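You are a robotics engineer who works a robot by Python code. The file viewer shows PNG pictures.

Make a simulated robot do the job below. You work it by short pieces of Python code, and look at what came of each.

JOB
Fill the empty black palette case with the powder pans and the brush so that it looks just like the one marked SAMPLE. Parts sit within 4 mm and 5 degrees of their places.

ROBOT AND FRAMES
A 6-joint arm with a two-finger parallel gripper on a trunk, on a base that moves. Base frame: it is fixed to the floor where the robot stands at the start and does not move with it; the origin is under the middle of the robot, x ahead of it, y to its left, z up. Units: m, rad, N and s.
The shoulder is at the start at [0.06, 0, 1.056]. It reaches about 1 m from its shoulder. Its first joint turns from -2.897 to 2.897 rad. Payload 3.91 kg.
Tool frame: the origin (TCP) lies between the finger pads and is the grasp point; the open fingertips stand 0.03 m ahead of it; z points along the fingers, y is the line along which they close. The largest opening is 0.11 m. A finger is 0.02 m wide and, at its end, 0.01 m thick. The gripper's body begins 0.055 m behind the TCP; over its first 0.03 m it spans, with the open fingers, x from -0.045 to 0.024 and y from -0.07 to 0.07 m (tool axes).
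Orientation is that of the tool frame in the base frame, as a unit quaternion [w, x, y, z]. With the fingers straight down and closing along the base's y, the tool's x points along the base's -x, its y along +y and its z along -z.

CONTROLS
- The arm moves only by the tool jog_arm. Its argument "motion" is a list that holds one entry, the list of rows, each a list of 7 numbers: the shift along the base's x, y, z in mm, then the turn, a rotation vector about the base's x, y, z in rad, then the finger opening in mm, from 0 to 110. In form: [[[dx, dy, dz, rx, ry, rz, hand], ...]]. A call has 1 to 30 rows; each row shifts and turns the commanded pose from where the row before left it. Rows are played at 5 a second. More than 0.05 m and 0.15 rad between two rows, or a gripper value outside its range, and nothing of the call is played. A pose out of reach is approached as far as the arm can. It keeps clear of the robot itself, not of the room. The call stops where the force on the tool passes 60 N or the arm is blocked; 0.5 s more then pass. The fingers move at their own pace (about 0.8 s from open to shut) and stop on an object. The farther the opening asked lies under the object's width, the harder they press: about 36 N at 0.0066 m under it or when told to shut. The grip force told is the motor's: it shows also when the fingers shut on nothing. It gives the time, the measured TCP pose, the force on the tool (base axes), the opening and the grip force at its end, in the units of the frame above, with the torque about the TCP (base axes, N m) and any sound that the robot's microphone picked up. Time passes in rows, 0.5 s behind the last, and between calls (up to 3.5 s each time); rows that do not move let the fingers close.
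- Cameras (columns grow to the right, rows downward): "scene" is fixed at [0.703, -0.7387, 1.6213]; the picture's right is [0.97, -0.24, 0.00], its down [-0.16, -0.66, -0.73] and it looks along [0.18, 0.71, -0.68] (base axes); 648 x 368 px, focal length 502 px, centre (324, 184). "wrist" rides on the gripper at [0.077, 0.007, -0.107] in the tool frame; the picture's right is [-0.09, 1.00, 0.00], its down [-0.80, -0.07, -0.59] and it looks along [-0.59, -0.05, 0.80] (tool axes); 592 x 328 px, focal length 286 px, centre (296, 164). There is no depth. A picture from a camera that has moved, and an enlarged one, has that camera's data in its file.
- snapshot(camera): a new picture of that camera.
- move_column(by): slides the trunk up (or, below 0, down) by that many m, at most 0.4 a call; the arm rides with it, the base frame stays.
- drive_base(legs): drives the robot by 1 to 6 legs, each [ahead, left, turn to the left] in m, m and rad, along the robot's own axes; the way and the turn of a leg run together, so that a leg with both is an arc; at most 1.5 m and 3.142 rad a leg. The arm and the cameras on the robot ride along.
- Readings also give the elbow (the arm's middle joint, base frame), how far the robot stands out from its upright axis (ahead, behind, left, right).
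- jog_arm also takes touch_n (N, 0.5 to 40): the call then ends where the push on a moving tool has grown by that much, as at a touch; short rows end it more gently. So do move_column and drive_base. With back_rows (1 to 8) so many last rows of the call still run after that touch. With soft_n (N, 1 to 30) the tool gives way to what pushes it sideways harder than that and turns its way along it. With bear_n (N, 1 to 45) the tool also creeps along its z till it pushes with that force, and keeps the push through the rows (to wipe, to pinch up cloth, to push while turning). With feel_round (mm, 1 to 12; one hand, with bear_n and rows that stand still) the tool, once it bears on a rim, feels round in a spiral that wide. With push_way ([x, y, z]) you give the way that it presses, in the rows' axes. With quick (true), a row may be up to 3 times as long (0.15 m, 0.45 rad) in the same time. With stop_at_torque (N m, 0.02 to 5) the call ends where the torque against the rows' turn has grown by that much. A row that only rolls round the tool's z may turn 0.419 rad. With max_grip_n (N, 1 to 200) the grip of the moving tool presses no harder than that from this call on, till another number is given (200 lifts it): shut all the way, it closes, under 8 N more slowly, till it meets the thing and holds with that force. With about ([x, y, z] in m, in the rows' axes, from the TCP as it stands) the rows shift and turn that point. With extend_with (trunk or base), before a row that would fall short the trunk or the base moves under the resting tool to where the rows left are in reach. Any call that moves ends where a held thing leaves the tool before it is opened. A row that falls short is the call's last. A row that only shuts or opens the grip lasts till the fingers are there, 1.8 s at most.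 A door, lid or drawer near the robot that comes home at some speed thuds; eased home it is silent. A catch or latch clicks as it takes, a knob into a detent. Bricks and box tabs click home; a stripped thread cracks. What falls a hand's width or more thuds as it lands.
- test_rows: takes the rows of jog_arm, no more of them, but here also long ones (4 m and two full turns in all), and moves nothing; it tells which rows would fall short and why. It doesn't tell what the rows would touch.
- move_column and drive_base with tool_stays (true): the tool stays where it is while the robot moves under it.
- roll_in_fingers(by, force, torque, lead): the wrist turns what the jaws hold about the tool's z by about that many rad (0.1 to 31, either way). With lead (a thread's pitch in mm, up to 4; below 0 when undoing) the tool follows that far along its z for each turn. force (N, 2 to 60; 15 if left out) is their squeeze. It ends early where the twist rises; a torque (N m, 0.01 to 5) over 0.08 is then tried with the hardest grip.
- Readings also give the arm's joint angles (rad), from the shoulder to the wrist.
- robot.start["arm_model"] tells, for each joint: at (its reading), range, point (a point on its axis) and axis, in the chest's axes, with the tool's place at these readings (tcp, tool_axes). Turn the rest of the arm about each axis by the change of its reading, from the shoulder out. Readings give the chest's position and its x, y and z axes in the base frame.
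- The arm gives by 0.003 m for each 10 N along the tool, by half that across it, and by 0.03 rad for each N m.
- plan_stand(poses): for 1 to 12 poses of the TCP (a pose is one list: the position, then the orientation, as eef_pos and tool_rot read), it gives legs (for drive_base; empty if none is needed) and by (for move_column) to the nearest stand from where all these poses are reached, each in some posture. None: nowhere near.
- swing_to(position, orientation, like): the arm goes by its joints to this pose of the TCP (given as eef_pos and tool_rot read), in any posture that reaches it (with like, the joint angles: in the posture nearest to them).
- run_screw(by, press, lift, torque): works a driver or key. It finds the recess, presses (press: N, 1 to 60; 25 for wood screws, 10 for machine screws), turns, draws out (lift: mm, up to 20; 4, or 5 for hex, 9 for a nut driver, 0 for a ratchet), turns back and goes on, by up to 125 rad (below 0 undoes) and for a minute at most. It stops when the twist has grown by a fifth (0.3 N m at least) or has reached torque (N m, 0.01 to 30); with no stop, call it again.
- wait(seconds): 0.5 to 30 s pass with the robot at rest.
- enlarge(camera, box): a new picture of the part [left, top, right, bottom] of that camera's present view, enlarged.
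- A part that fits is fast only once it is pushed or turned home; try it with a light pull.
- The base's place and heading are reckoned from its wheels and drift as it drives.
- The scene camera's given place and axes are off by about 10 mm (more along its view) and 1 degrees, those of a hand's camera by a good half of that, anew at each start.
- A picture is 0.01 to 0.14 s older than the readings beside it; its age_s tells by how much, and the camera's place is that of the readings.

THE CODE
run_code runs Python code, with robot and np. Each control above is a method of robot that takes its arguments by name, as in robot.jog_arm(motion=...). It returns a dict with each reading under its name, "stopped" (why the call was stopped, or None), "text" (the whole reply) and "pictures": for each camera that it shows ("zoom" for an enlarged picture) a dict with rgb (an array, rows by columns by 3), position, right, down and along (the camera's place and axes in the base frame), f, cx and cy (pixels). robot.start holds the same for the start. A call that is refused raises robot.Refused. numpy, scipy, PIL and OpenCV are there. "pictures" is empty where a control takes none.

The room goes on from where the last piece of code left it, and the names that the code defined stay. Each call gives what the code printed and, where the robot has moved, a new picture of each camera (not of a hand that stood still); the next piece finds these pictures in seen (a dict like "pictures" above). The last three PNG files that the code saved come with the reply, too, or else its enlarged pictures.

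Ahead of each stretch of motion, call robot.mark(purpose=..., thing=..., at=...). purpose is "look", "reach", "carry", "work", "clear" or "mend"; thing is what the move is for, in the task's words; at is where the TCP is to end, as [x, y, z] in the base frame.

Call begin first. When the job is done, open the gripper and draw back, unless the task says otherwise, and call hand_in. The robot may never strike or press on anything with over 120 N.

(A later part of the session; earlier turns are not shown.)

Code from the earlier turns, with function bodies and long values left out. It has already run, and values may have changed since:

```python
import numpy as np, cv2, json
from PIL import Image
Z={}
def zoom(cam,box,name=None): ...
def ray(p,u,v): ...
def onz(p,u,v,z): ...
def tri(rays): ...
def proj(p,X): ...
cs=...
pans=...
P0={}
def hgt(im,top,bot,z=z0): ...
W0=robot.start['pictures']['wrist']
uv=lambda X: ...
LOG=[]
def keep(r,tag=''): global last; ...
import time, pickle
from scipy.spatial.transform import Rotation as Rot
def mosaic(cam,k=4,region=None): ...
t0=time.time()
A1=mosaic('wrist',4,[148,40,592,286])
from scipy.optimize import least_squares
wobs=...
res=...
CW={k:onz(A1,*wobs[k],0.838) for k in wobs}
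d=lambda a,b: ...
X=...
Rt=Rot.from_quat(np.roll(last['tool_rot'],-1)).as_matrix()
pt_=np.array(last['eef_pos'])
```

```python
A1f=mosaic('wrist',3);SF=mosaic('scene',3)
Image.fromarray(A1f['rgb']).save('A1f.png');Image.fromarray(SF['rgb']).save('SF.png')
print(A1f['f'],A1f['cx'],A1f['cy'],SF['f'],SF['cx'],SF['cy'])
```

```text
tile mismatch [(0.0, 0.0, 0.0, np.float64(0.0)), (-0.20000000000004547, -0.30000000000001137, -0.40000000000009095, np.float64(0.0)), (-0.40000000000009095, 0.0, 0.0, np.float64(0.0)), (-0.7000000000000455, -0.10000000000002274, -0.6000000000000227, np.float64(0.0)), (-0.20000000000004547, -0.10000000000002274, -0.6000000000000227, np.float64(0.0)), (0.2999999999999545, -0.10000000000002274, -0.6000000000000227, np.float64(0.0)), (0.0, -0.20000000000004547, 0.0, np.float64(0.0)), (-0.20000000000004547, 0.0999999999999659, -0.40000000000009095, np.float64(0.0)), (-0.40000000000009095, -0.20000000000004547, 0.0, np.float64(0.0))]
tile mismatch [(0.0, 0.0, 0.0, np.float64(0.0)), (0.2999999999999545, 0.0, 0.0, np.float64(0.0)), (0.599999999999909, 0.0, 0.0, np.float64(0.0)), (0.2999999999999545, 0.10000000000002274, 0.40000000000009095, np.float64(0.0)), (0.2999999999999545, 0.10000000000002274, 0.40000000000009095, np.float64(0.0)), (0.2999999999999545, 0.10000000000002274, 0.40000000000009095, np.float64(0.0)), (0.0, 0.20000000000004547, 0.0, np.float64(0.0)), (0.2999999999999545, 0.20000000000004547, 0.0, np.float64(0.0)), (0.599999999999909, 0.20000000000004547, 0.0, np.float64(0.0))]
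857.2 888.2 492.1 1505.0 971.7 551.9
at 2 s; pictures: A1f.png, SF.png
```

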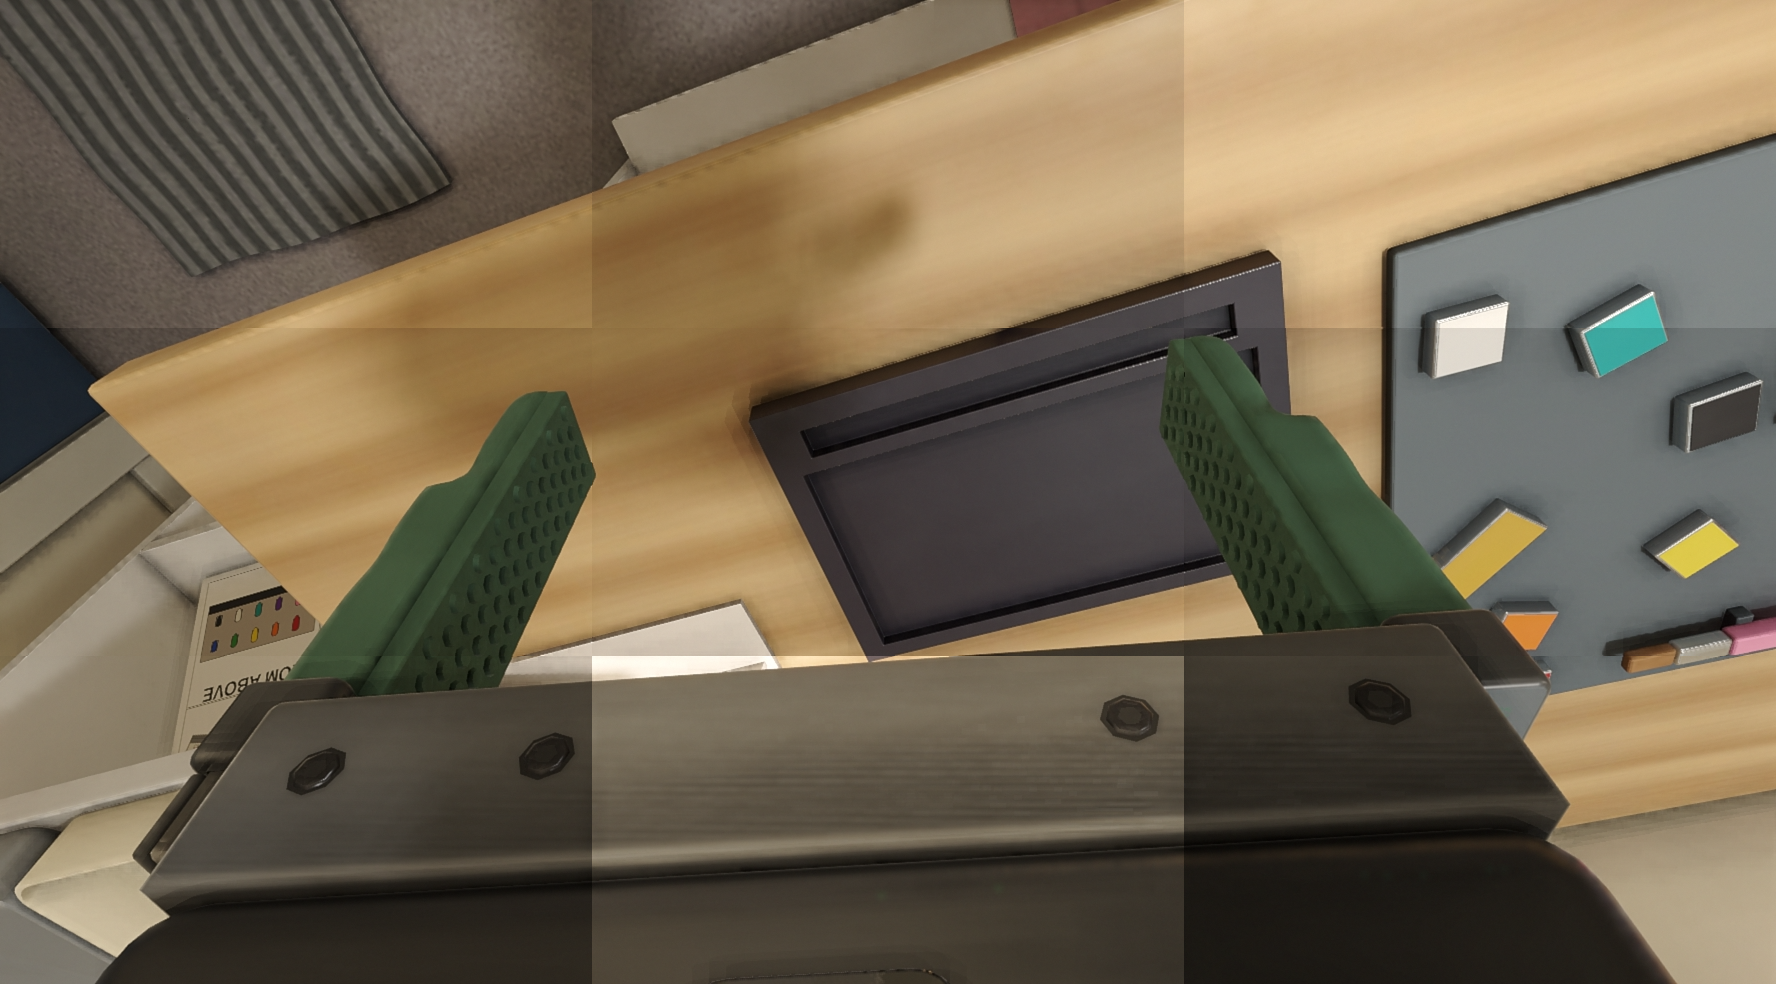

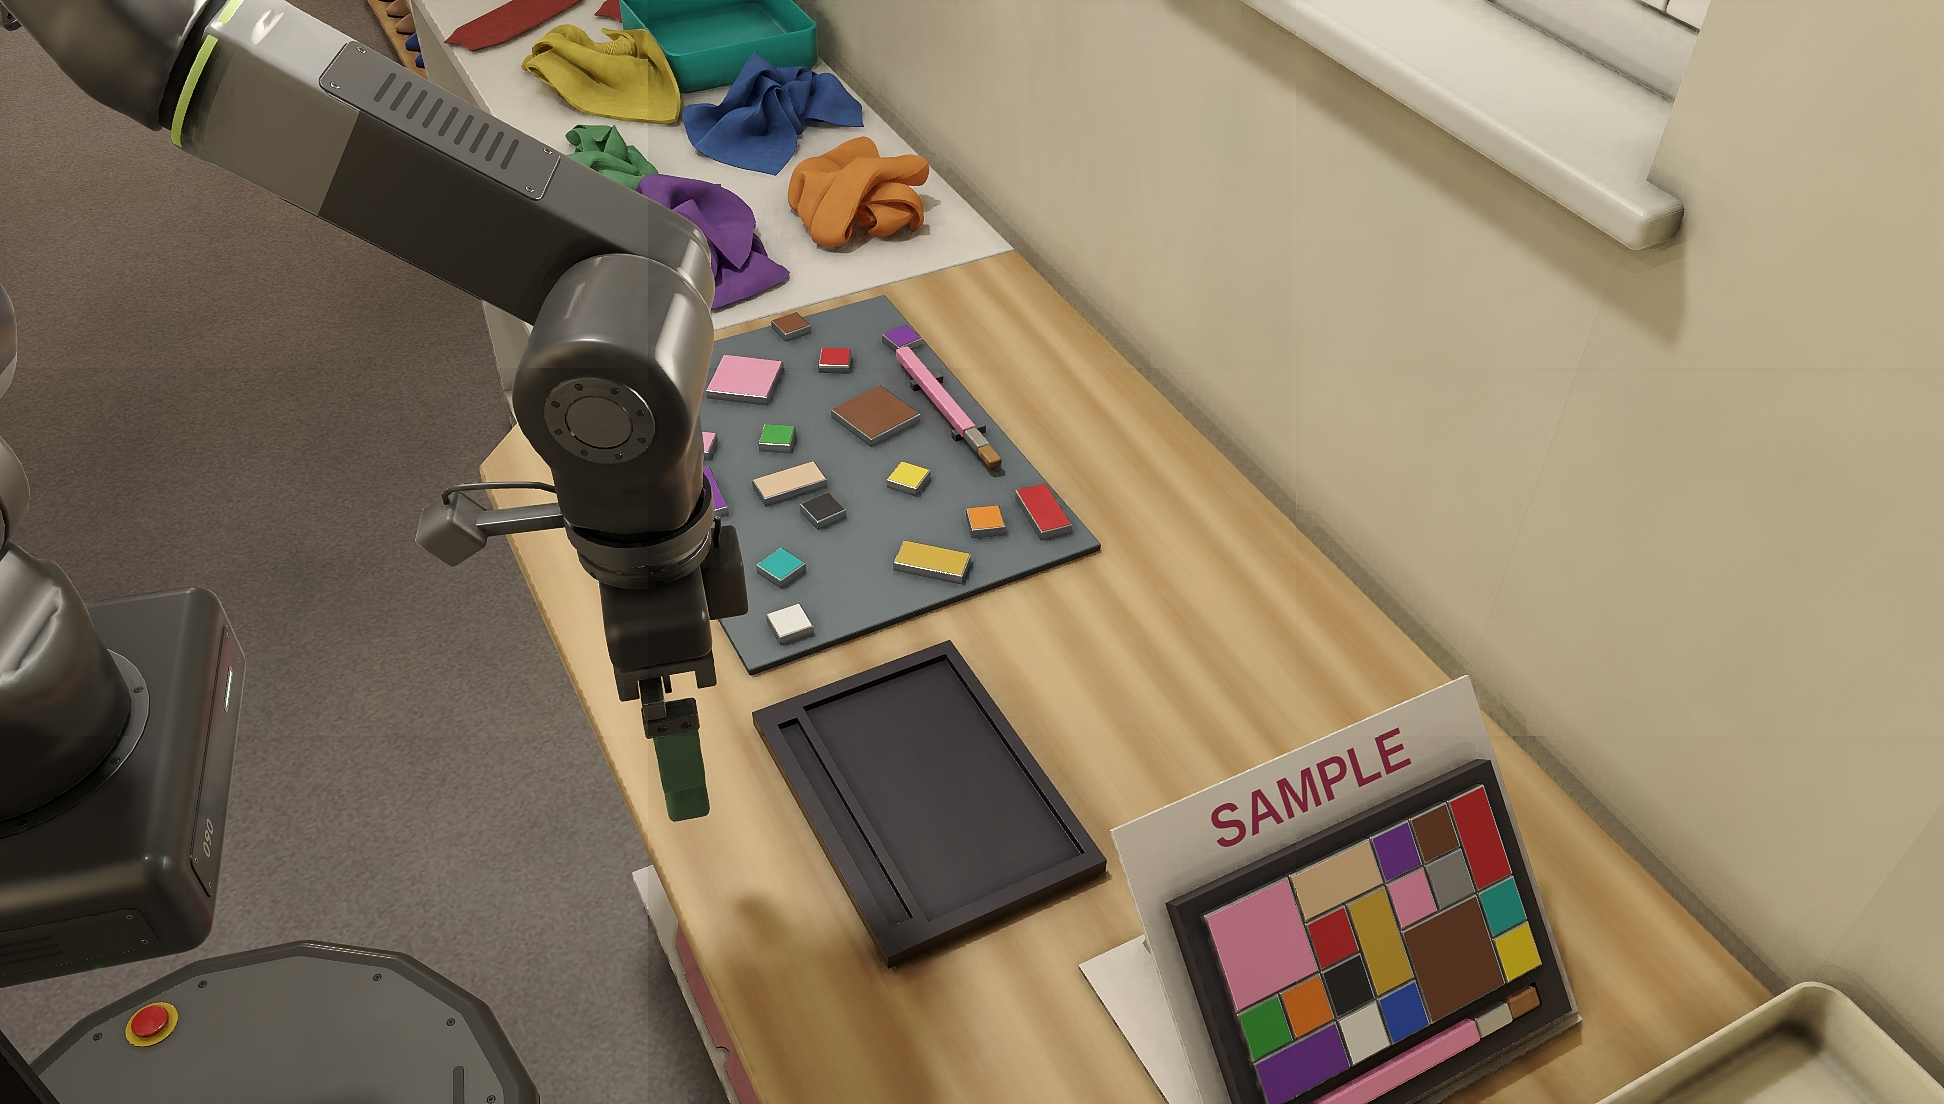

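```python
def Rcam(p):
    R=np.stack([p['right'],p['down'],p['along']],1).astype(float);u,_,vt=np.linalg.svd(R);return u@vt
def prj(R,t,p,X,k1=0,fs=1):
    Y=(np.asarray(X,float)-t)@R;x=Y[...,:2]/Y[...,2:3]
    x=x*(1+k1*(x**2).sum(-1,keepdims=True))
    return x*p['f']*fs+[p['cx'],p['cy']]
# observations: (point name, camera key, picture, px, sigma px)
O=[]
for k,v in cs.items(): O.append((k,'S',Z[v[0]],v[1:],1.5))
for k,v in wobs.items(): O.append((k,'A',A1,v,1.5))
for k,(im,pts) in pans.items():
    for i,q in enumerate(pts): O.append((k+str(i),'S',Z[im],q,2))
def match(n,key,p,pts,sg):
    X=np.array([onz(p,*q,0.83) for q in pts]);X=X-X.mean(0)+P0[n].mean(0)
    for q,x in zip(pts,X): O.append((n+str(np.argmin(np.linalg.norm(P0[n]-x,axis=1))),key,p,q,sg))
for n,pts in dict(white=[(1322,268),(1420,243),(1411,320),(1318,345)],teal=[(1514,286),(1614,228),(1632,293),(1535,344)],black=[(1657,381),(1757,346),(1749,414),(1655,444)],yellow=[(1615,580),(1688,532),(1726,566),(1655,612)]).items(): match(n,'A',A1,pts,1.5)
for n,pts in dict(purple2=[(471,84),(573,64),(562,97),(460,113)],beige=[(446,144),(491,136),(475,191),(432,199)],green=[(529,168),(560,143),(590,152),(557,179)],brown4=[(470,236),(560,208),(562,247),(476,273)]).items(): match(n,'W',Z['w1'],pts,1.5)
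names=sorted({o[0] for o in O});X0={}
for o in O:
    if o[1]=='S':X0[o[0]]=onz(o[2],*o[3],0.83)[:2]
def unpack(x):
    return dict(s=x[:6],m=x[6:12],d=x[12:15],zp=x[15],zc=x[16],k1=x[17],ks=x[18],pts=x[19:].reshape(-1,2))
def resid(x,kp=0.1):
    a=unpack(x);r=[]
    for n,key,p,q,sg in O:
        X=np.r_[a['pts'][names.index(n)],a['zc'] if n in cs else a['zp']]
        R=Rcam(p);t=np.array(p['position']);c=a['s'] if key=='S' else a['m']
        t=t+R@c[:3];R=R@Rot.from_rotvec(c[3:]).as_matrix()
        if key=='W':t=t+[a['d'][0],a['d'][1],0];R=Rot.from_rotvec([0,0,a['d'][2]]).as_matrix()@R
        r+=list((prj(R,t,p,X,a['ks'] if key=='S' else a['k1'])-q)/sg)
    r+=list(a['s']/[.008,.008,.015,.012,.012,.012])+list(a['m']/[.005,.005,.008,.007,.007,.007])+list(a['d']/[.003,.003,.004])+[a['k1']/kp,a['ks']/kp,(a['zp']-a['zc'])/0.003]
    return np.array(r)
for kp in [1e-4,0.1]:
    x0=np.r_[np.zeros(15),0.83,0.83,0,0,np.array([X0[n] for n in names]).ravel()]
    s=least_squares(resid,x0,args=(kp,),x_scale=0.001);a=unpack(s.x)
    cov=np.linalg.inv(s.jac.T@s.jac)
    print('cost',2*s.cost,{k:v for k,v in a.items() if k!='pts'},'sd',np.sqrt(np.diag(cov))[:19])
    g=lambda n:a['pts'][names.index(n)]
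    print(np.linalg.norm(g('inNL')-g('inNR')),np.linalg.norm(g('inFR')-g('inNR')),g('inNL'),g('inFR'),np.mean([g('white%d'%i) for i in range(4)],0))
```

```text
cost 39.82319664934437 {'s': array([ 0.0053,  0.0015, -0.0005, -0.008 ,  0.018 , -0.0115]), 'm': array([ 0.0008, -0.0014, -0.0038,  0.0038,  0.0041,  0.0018]), 'd': array([ 0.0008,  0.0009, -0.0013]), 'zp': np.float64(0.8122070118843522), 'zc': np.float64(0.811466243582234), 'k1': np.float64(-1.027588918920051e-06), 'ks': np.float64(-3.134032490033394e-08)} sd [0.0061 0.0058 0.0097 0.0048 0.0055 0.0048 0.0047 0.0046 0.0066 0.0036 0.0044 0.0046 0.0025 0.0019 0.0031 0.0075 0.0074 0.0001 0.0001]
0.19685735281957192 0.1132808107420451 [ 0.7808 -0.0408] [ 0.9374 -0.2057] [0.7853 0.0438]
cost 39.425469993129724 {'s': array([ 0.0062,  0.0024, -0.0005, -0.0072,  0.0162, -0.0113]), 'm': array([ 0.001 , -0.0014, -0.0048,  0.0046,  0.0019,  0.0009]), 'd': array([ 0.001 ,  0.001 , -0.0013]), 'zp': np.float64(0.8129399866164598), 'zc': np.float64(0.8122372629985699), 'k1': np.float64(-0.0037089735167431938), 'ks': np.float64(-0.003970579651074541)} sd [0.0063 0.006  0.0099 0.0051 0.0062 0.0048 0.0047 0.0046 0.0068 0.0038 0.0056 0.0049 0.0026 0.0019 0.0031 0.0077 0.0076 0.0061 0.0639]
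0.19681925164883432 0.11310383799039062 [ 0.7796 -0.0414] [ 0.9362 -0.2062] [0.784  0.0433]
at 2 s; pictures: none, as the robot has not moved
```

```python
s=least_squares(resid,x0,args=(1e-4,),x_scale=0.001);a=unpack(s.x);BA0=a
g=lambda n:a['pts'][names.index(n)]
def corrected(p,c):
    R=Rcam(p);t=np.array(p['position'])+R@c[:3];R=R@Rot.from_rotvec(c[3:]).as_matrix()
    q=dict(p);q.update(position=t,right=R[:,0],down=R[:,1],along=R[:,2]);return q
MAP={}
for n in pans:
    X=np.array([g(n+str(i)) for i in range(4)]);e=np.roll(X,-1,0)-X;L=np.linalg.norm(e,axis=1)
    ang=np.arctan2(e[:,1],e[:,0]);a4=np.angle((L*np.exp(4j*ang)).sum())/4
    ax=np.array([np.cos(a4),np.sin(a4)]);sz=[np.abs(e@ax).sum()/2,np.abs(e@[-ax[1],ax[0]]).sum()/2]
    MAP[n]=dict(c=X.mean(0),a=a4,n=[int(round(v/0.028)) for v in sz])
    print(n,X.mean(0),round(np.degrees(a4),1),np.array(sz)*1000,MAP[n]['n'])
for k in cs: print(k,g(k))
m3=corrected(Z['m3'],a['s'])
BR=[onz(m3,335,128,0.822),onz(m3,519,355,0.820)];print('brush',BR,np.linalg.norm(BR[0]-BR[1]))
def rect(c,ang,sx,sy):
    R=np.array([[np.cos(ang),-np.sin(ang)],[np.sin(ang),np.cos(ang)]])
    return np.array(c)[:2]+np.array([[1,1],[-1,1],[-1,-1],[1,-1]])*[sx/2,sy/2]@R.T
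def pdist(A,B):
    def one(A,B):
        return min(-cv2.pointPolygonTest((B*1000).astype(np.float32),tuple(map(float,q*1000)),True) for i in range(4) for q in np.linspace(A[i],A[(i+1)%4],15))
    return min(one(A,B),one(B,A))
def size(n): return [k*0.028-0.001 for k in MAP[n]['n']]
def clear(n,axis,gone=(),marg=0.004):
    m=MAP[n];w=size(n)[axis];ang=m['a']+axis*np.pi/2;dv=np.array([np.cos(ang),np.sin(ang)])
    obs={k:rect(v['c'],v['a'],*size(k)) for k,v in MAP.items() if k!=n and k not in gone}
    bd=BR[0]-BR[1];obs['brush']=rect((BR[0]+BR[1])/2,np.arctan2(bd[1],bd[0]),np.linalg.norm(bd)+0.004,0.014)
    out=[]
    for sg in (1,-1):
        F=rect(m['c']+sg*dv*(w/2+marg+0.0055),ang,0.011,0.021)
        out+=[(round(pdist(F,B),1),k) for k,B in obs.items()]
    return min(out)
for n in MAP: print(n,[(round(np.degrees(MAP[n]['a']+ax*np.pi/2)),MAP[n]['n'][ax],clear(n,ax)) for ax in (0,1)])
for n in ['purple1','red2','brown1']:
    for z in (0.838,0.89):
        dd=(np.r_[MAP[n]['c'],z]-last['eef_pos'])*1000
        print(n,z,robot.test_rows(motion=[[[*dd,0,0,0.3,40]]])['text'])
```

```text
white [0.7853 0.0438] 13.1 [27.0701 26.8738] [1, 1]
teal [0.7885 0.1051] 35.1 [26.7345 27.6115] [1, 1]
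gold [0.9042 0.0855] -29.3 [55.6679 27.366 ] [2, 1]
black [0.8317 0.1631] 22.3 [27.1104 27.2262] [1, 1]
yellow [0.9076 0.187 ] -38.1 [26.4785 27.817 ] [1, 1]
orange [0.9563 0.1218] -4.5 [27.6502 27.1534] [1, 1]
red2 [1.005  0.1233] 6.8 [27.447  54.6398] [1, 2]
gray [0.6785 0.3709] 15.1 [27.0539 27.4946] [1, 1]
blue [0.7296 0.3357] 25.9 [26.8564 26.9569] [1, 1]
pink4 [0.7958 0.3516] -23.8 [55.796  54.6112] [2, 2]
pink1 [0.7437 0.2696] -22.0 [27.5463 26.2796] [1, 1]
green [0.8105 0.2633] -19.8 [27.6799 26.1799] [1, 1]
beige [0.8114 0.2032] 13.9 [55.7956 26.1948] [2, 1]
red1 [0.8787 0.3627] -15.2 [27.8671 27.5156] [1, 1]
brown1 [0.8486 0.4235] 18.0 [27.4113 26.5038] [1, 1]
purple1 [0.9446 0.3798] 22.7 [26.2508 28.2756] [1, 1]
brown4 [0.8982 0.2759] 27.7 [54.9404 55.5873] [2, 2]
purple2 [0.7407 0.2061] 10.7 [27.2366 54.8919] [1, 2]
outFL [ 0.8965 -0.0016]
outNL [ 0.7453 -0.0381]
outNR [ 0.7969 -0.2507]
outFR [ 0.949  -0.2143]
inFL [ 0.8907 -0.0146]
inNL [ 0.7808 -0.0408]
inNR [ 0.8273 -0.2321]
inFR [ 0.9374 -0.2057]
slFL [ 0.7751 -0.0495]
slNL [ 0.7609 -0.0529]
slNR [ 0.8042 -0.2304]
slFR [ 0.8184 -0.2272]
brush [array([0.9379, 0.3481, 0.822 ]), array([0.9784, 0.1781, 0.82  ])] 0.1747933009781065
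white [(13, 1, (31.8, 'teal')), (103, 1, (12.8, 'teal'))]
teal [(35, 1, (24.1, 'black')), (125, 1, (15.7, 'white'))]
gold [(-29, 2, (30.6, 'orange')), (61, 1, (15.0, 'orange'))]
black [(22, 1, (16.9, 'beige')), (112, 1, (0.6, 'beige'))]
yellow [(-38, 1, (26.4, 'brown4')), (52, 1, (31.0, 'brush'))]
orange [(-4, 1, (5.0, 'red2')), (86, 1, (13.6, 'gold'))]
red2 [(7, 1, (4.9, 'orange')), (97, 2, (14.1, 'brush'))]
gray [(15, 1, (24.8, 'blue')), (105, 1, (16.0, 'blue'))]
blue [(26, 1, (0.3, 'pink4')), (116, 1, (13.4, 'gray'))]
pink4 [(-24, 2, (17.5, 'blue')), (66, 2, (24.7, 'blue'))]
pink1 [(-22, 1, (19.0, 'purple2')), (68, 1, (4.6, 'purple2'))]
green [(-20, 1, (20.9, 'beige')), (70, 1, (15.6, 'beige'))]
beige [(14, 2, (12.5, 'purple2')), (104, 1, (1.6, 'black'))]
red1 [(-15, 1, (17.3, 'pink4')), (75, 1, (24.3, 'brown1'))]
brown1 [(18, 1, (32.8, 'pink4')), (108, 1, (20.0, 'red1'))]
purple1 [(23, 1, (13.0, 'brush')), (113, 1, (0.7, 'brush'))]
brown4 [(28, 2, (4.6, 'brush')), (118, 2, (27.6, 'yellow'))]
purple2 [(11, 1, (12.3, 'beige')), (101, 2, (5.0, 'pink1'))]
purple1 0.838 every row is in reach
purple1 0.89 every row is in reach
red2 0.838 every row is in reach
red2 0.89 every row is in reach
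brown1 0.838 every row is in reach
brown1 0.89 every row is in reach
at 2 s; pictures: scene, wrist
```

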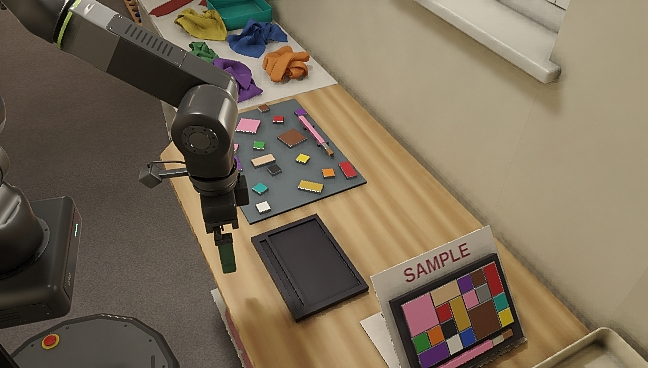

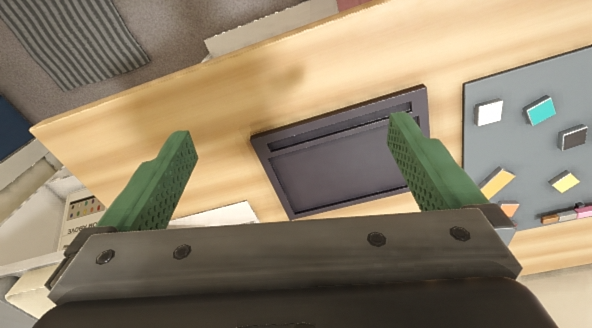

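```python
R0=np.diag([-1.,1,-1])
CMD=dict(p=np.array([0.6922,-0.1854,1.0163]),R=R0.copy(),w=110.)
def Ryaw(psi): return Rot.from_rotvec([0,0,psi]).as_matrix()@R0
def yaw_of(R): return np.arctan2(-R[0,1],R[1,1])
def bez(P,s):
    P=[np.array(q,float) for q in P];Q=[q[None,:]*np.ones((len(s),1)) for q in P]
    while len(Q)>1: Q=[(1-s[:,None])*a+s[:,None]*b for a,b in zip(Q[:-1],Q[1:])]
    return Q[0]
sm=lambda x:(lambda y:y*y*(3-2*y))(np.clip(x,0,1))
def plan(ctrl,R1=None,w1=None,vmax=0.040,nmin=2,rwin=(0,1),wwin=(0,1),start=None):
    """rows along a Bezier curve from the commanded pose, eased at both ends"""
    c=start or CMD
    R1=c['R'] if R1 is None else R1;w1=c['w'] if w1 is None else w1
    rv=Rot.from_matrix(R1@c['R'].T).as_rotvec()
    pts=bez([c['p']]+list(ctrl),np.linspace(0,1,400));L=np.r_[0,np.cumsum(np.linalg.norm(np.diff(pts,axis=0),axis=1))]+np.linspace(0,1e-9,400)
    for n in range(nmin,31):
        t=np.arange(n+1)/n;s=sm(t)
        P=np.stack([np.interp(s*L[-1],L,pts[:,i]) for i in range(3)],1)
        fr=sm((t-rwin[0])/(rwin[1]-rwin[0]));fw=np.clip((t-wwin[0])/(wwin[1]-wwin[0]),0,1)
        if np.linalg.norm(np.diff(P,axis=0),axis=1).max()<=vmax and np.diff(fr).max()*np.linalg.norm(rv)<=0.14: break
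    rows=[[*((P[i+1]-P[i])*1000),*(rv*(fr[i+1]-fr[i])),c['w']+(w1-c['w'])*fw[i+1]] for i in range(n)]
    return [[float(v) for v in r] for r in rows],dict(p=P[-1],R=R1,w=w1)
def still(n,w): return [[0,0,0,0,0,0,float(w)]]*n
def play(rows,end,tag='',**kw):
    global CMD
    r=keep(robot.jog_arm(motion=[rows],**kw),tag)
    CMD=dict(end)
    Rm=Rot.from_quat(np.roll(r['tool_rot'],-1)).as_matrix()
    print('   cmd',CMD['p'],'read-cmd mm',((np.array(r['eef_pos'])-CMD['p'])*1000).round(1),'rot',Rot.from_matrix(Rm@CMD['R'].T).as_rotvec().round(4),'rows',len(rows))
    LOG.append(dict(tag=tag,cmd=dict(CMD),r={k:v for k,v in r.items() if k!='pictures'},cam={k:v for k,v in r['pictures'].get('wrist',{}).items() if k!='rgb'}))
    return r
VIEWS={}
def view(name,k=4,region=(0,0,592,246)):
    p=mosaic('wrist',k,list(region));p['cmd']=dict(CMD);p['eef']=np.array(last['eef_pos']);p['q']=np.array(last['tool_rot']);p['w']=last['grip_width'];p['k']=k
    VIEWS[name]=p;return p
A1f.update(cmd=dict(CMD),eef=np.array(last['eef_pos']),q=np.array(last['tool_rot']),w=last['grip_width'],k=3);A1.update(cmd=dict(CMD),eef=np.array(last['eef_pos']),q=np.array(last['tool_rot']),w=last['grip_width'],k=4);VIEWS['A1']=A1
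c=MAP['white']['c']
robot.mark(purpose='reach',thing='white powder pan',at=[c[0],c[1],0.838])
tgt=np.r_[c,0.902]
rows,end=plan([tgt+[0,0,0.07],tgt],Ryaw(MAP['white']['a']),38)
r=play(rows,end,'over white');print(r['text'])
p=view('A2');Image.fromarray(p['rgb']).save('A2.png');print(p['f'],p['cx'],p['cy'])
```

```text
over white t 5.3 pos [0.7831 0.0437 0.902 ] q [-0.003 -0.116  0.993  0.   ] F [-0.2, -0.5, 0.4] w 0.0375 g 0.0 stop None
   cmd [0.7853 0.0438 0.902 ] read-cmd mm [-2.2 -0.1  0. ] rot [-0.0007  0.006   0.0033] rows 11
time: 5.3
eef_pos: [0.7831, 0.0437, 0.902]
tool_rot: [-0.003, -0.116, 0.993, 0.0]
ft_force: [-0.2, -0.5, 0.4]
ft_torque: [0.02, 0.03, -0.03]
grip_width: 0.0375
gripper_force: 0.0
joint angles: [-0.216, 0.798, 0.0, 1.534, 0.0, 0.813, -0.012]
elbow: [0.549, 0.0567, 1.3923]
joints allow a turn about the tool's z of: [2.967, -2.967]
trunk travel left (down, up): [-0.471, 0.069]
robot x, y, heading: [0.2181, -0.0056, 0.001]
stands out: [0.61, 0.28, 0.28, 0.28]
chest position: [0.223, -0.0011, 1.0555]
chest axes: [[1.0, 0.0016, -0.0013], [-0.0016, 1.0, -0.0003], [0.0013, 0.0003, 1.0]]
1142.8 1184.0 656.0
at 5 s; pictures: scene, wrist
```

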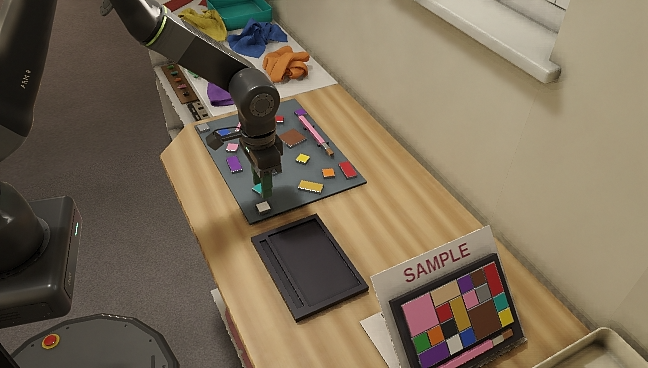

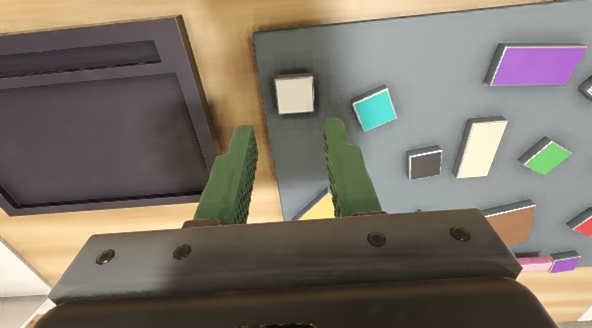

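View /workdir/runs/start0/A2.png

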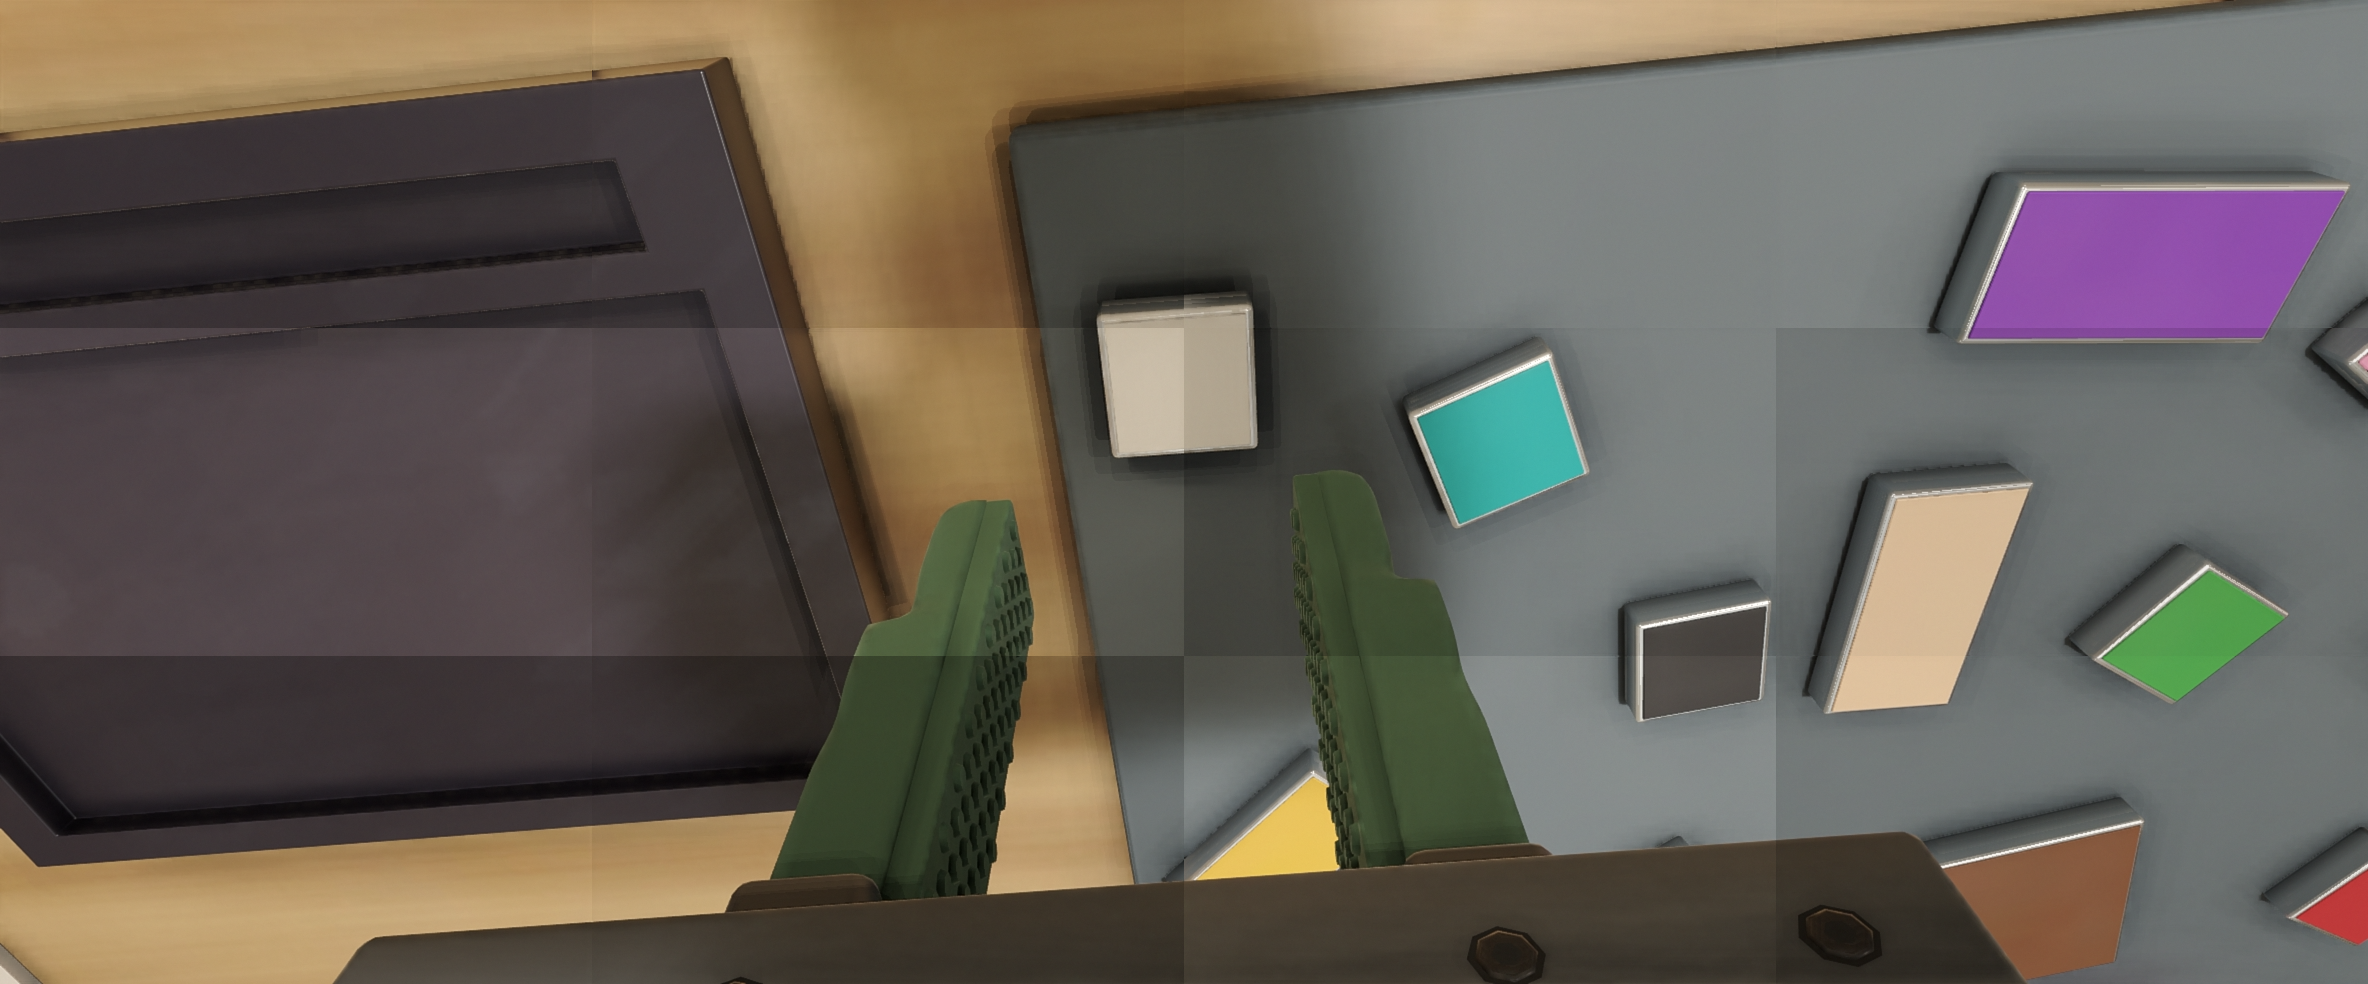

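```python
p=zoom('wrist',[246,64,246+592/6,64+328/6],'wz1');p=zoom('wrist',[200,110,380,200],'wz2');p=zoom('wrist',[110,5,220,115],'wz3')
print(LOG[-1]['cam'])
```

```text
{}
at 5 s; pictures: wz1.png, wz2.png, wz3.png
```

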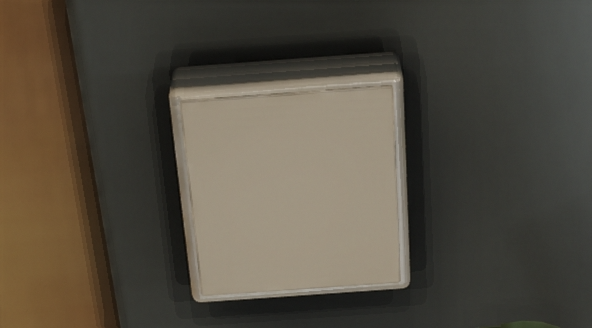

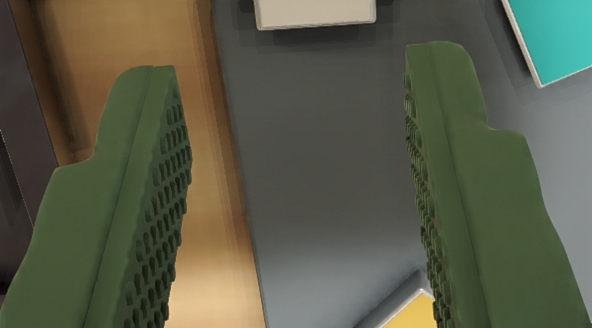

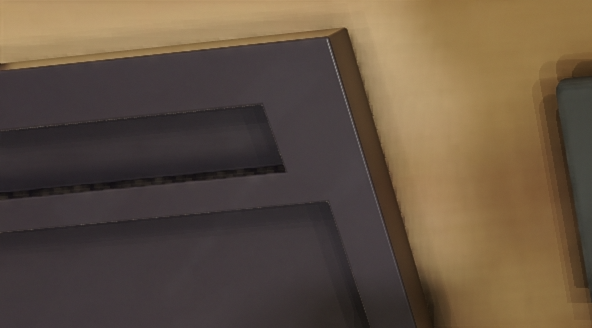

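```python
src=r'''
import numpy as np, cv2
from scipy.ndimage import gaussian_filter1d
def seamless(p,base):
    """match each tile's exposure to the plain picture"""
    k=p['k'];img=p['rgb'].copy();H,W=base['rgb'].shape[:2]
    l=base['cx']-p['cx']/k;t=base['cy']-p['cy']/k
    M=np.array([[1,0,l],[0,1,t]],np.float32)
    ref=cv2.warpAffine(base['rgb'],M,(int(round(img.shape[1]/k)),int(round(img.shape[0]/k))),flags=cv2.INTER_LINEAR|cv2.WARP_INVERSE_MAP,borderMode=cv2.BORDER_REPLICATE)
    for j in range(img.shape[0]//H):
        for i in range(img.shape[1]//W):
            T=img[j*H:(j+1)*H,i*W:(i+1)*W]
            b=ref[int(round(j*H/k)):int(round((j+1)*H/k)),int(round(i*W/k)):int(round((i+1)*W/k))].astype(np.float32)
            a=cv2.resize(T,b.shape[1::-1],interpolation=cv2.INTER_AREA).astype(np.float32)
            a=cv2.GaussianBlur(a,(0,0),1.5);b=cv2.GaussianBlur(b,(0,0),1.5)
            out=np.zeros(T.shape,np.float32)
            for c in range(3):
                ok=(a[...,c]>25)&(a[...,c]<215)&(b[...,c]>25)&(b[...,c]<215)
                gn=np.median(b[...,c][ok]/a[...,c][ok]) if ok.sum()>50 else 1
                out[...,c]=T[...,c]*gn
            img[j*H:(j+1)*H,i*W:(i+1)*W]=np.clip(out,0,255).astype(np.uint8)
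    return img
def hull_mask(mask,p,R,t,X):
    Y=(np.asarray(X)-t)@R
    if (Y[:,2]<0.005).any(): return
    q=Y[:,:2]/Y[:,2:3]*p['f']+[p['cx']-0.5,p['cy']-0.5]
    cv2.fillConvexPoly(mask,cv2.convexHull(np.round(np.clip(q,-2e4,2e4)).astype(np.int32)),0)
def box(xr,yr,zr): return np.array([[x,y,z] for x in xr for y in yr for z in zr],float)
def edge_pts(p,R,t,mask,A,B,N,win,seg=0.004,first=0.4,floor=2.0,chroma=False):
    """edge from A to B; N points from the plain side across the edge. Returns pixels on it, and their offsets"""
    L=np.linalg.norm(B-A);n=max(int(L/seg),1);m=12
    s=(np.arange(n*m)+0.5)/(n*m);st=0.00005;o=np.arange(-win[0],win[1],st)
    X=A+(B-A)*s[:,None,None]+N*o[None,:,None]
    Y=(X-t)@R;q=(Y[...,:2]/np.maximum(Y[...,2:3],1e-3)*p['f']+[p['cx']-0.5,p['cy']-0.5]).astype(np.float32)
    pa=cv2.remap(p['img'],q[...,0],q[...,1],cv2.INTER_LINEAR).astype(np.float32).reshape(n,m,len(o),3).mean(1)
    ok=cv2.remap(mask,q[...,0],q[...,1],cv2.INTER_NEAREST,borderValue=0).reshape(n,m*len(o)).min(1)>0
    out=[];offs=[]
    for i in np.where(ok)[0]:
        f=pa[i]
        if chroma: f=f/(f.sum(1,keepdims=True)+20)*300
        gm=np.linalg.norm(gaussian_filter1d(f,2.0,axis=0,order=1,mode='nearest'),axis=1)*5
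        if gm.max()<floor: continue
        thr=max(first*gm.max(),floor)
        pk=[j for j in range(2,len(o)-2) if gm[j]>=thr and gm[j]>=gm[j-1] and gm[j]>gm[j+1]]
        if not pk: continue
        j=pk[0];dj=0.5*(gm[j-1]-gm[j+1])/(gm[j-1]-2*gm[j]+gm[j+1]);off=o[j]+dj*st
        Xe=A+(B-A)*(i+0.5)/n+N*off;Ye=(Xe-t)@R
        out.append(Ye[:2]/Ye[2]);offs.append(off)
    return np.array(out).reshape(-1,2),np.array(offs)
def line_res(R,t,A,B,xy):
    """distance (m, at the line's range) of the seen points from the line"""
    a=(A-t)@R;b=(B-t)@R;l=np.cross(a,b);l/=np.linalg.norm(l[:2])
    return (xy@l[:2]+l[2])
'''
open('vis.py','w').write(src);exec(src)
base=robot.snapshot(camera='wrist')['pictures']['wrist']
VIEWS['A2']['img']=seamless(VIEWS['A2'],base)
VIEWS['A1']['img']=VIEWS['A1']['rgb']
for nm,p,e,q in [('W0',W0,robot.start['eef_pos'],robot.start['tool_rot'])]+[(k,v,v['eef'],v['q']) for k,v in VIEWS.items()]:
    Rt=Rot.from_quat(np.roll(q,-1)).as_matrix()
    print(nm,Rt.T@(p['position']-np.array(e)),Rot.from_matrix(Rt.T@Rcam(p)).as_rotvec())
    if 'cmd' in p: print('  vs cmd',p['cmd']['R'].T@(p['position']-p['cmd']['p']),Rot.from_matrix(p['cmd']['R'].T@Rcam(p)).as_rotvec())
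Image.fromarray(VIEWS['A2']['img'][:,:1776]).save('A2s.png')
```

```text
W0 [ 0.0785  0.0064 -0.106 ] [-0.4801 -0.5263  1.5948]
A1 [ 0.0766  0.0066 -0.1069] [-0.4807 -0.5253  1.5946]
  vs cmd [ 0.077   0.0066 -0.1066] [-0.4806 -0.5223  1.5956]
A2 [ 0.0763  0.0072 -0.1073] [-0.4823 -0.5272  1.5973]
  vs cmd [ 0.0779  0.0072 -0.1078] [-0.4786 -0.5211  1.5954]
at 5 s; pictures: A2s.png
```

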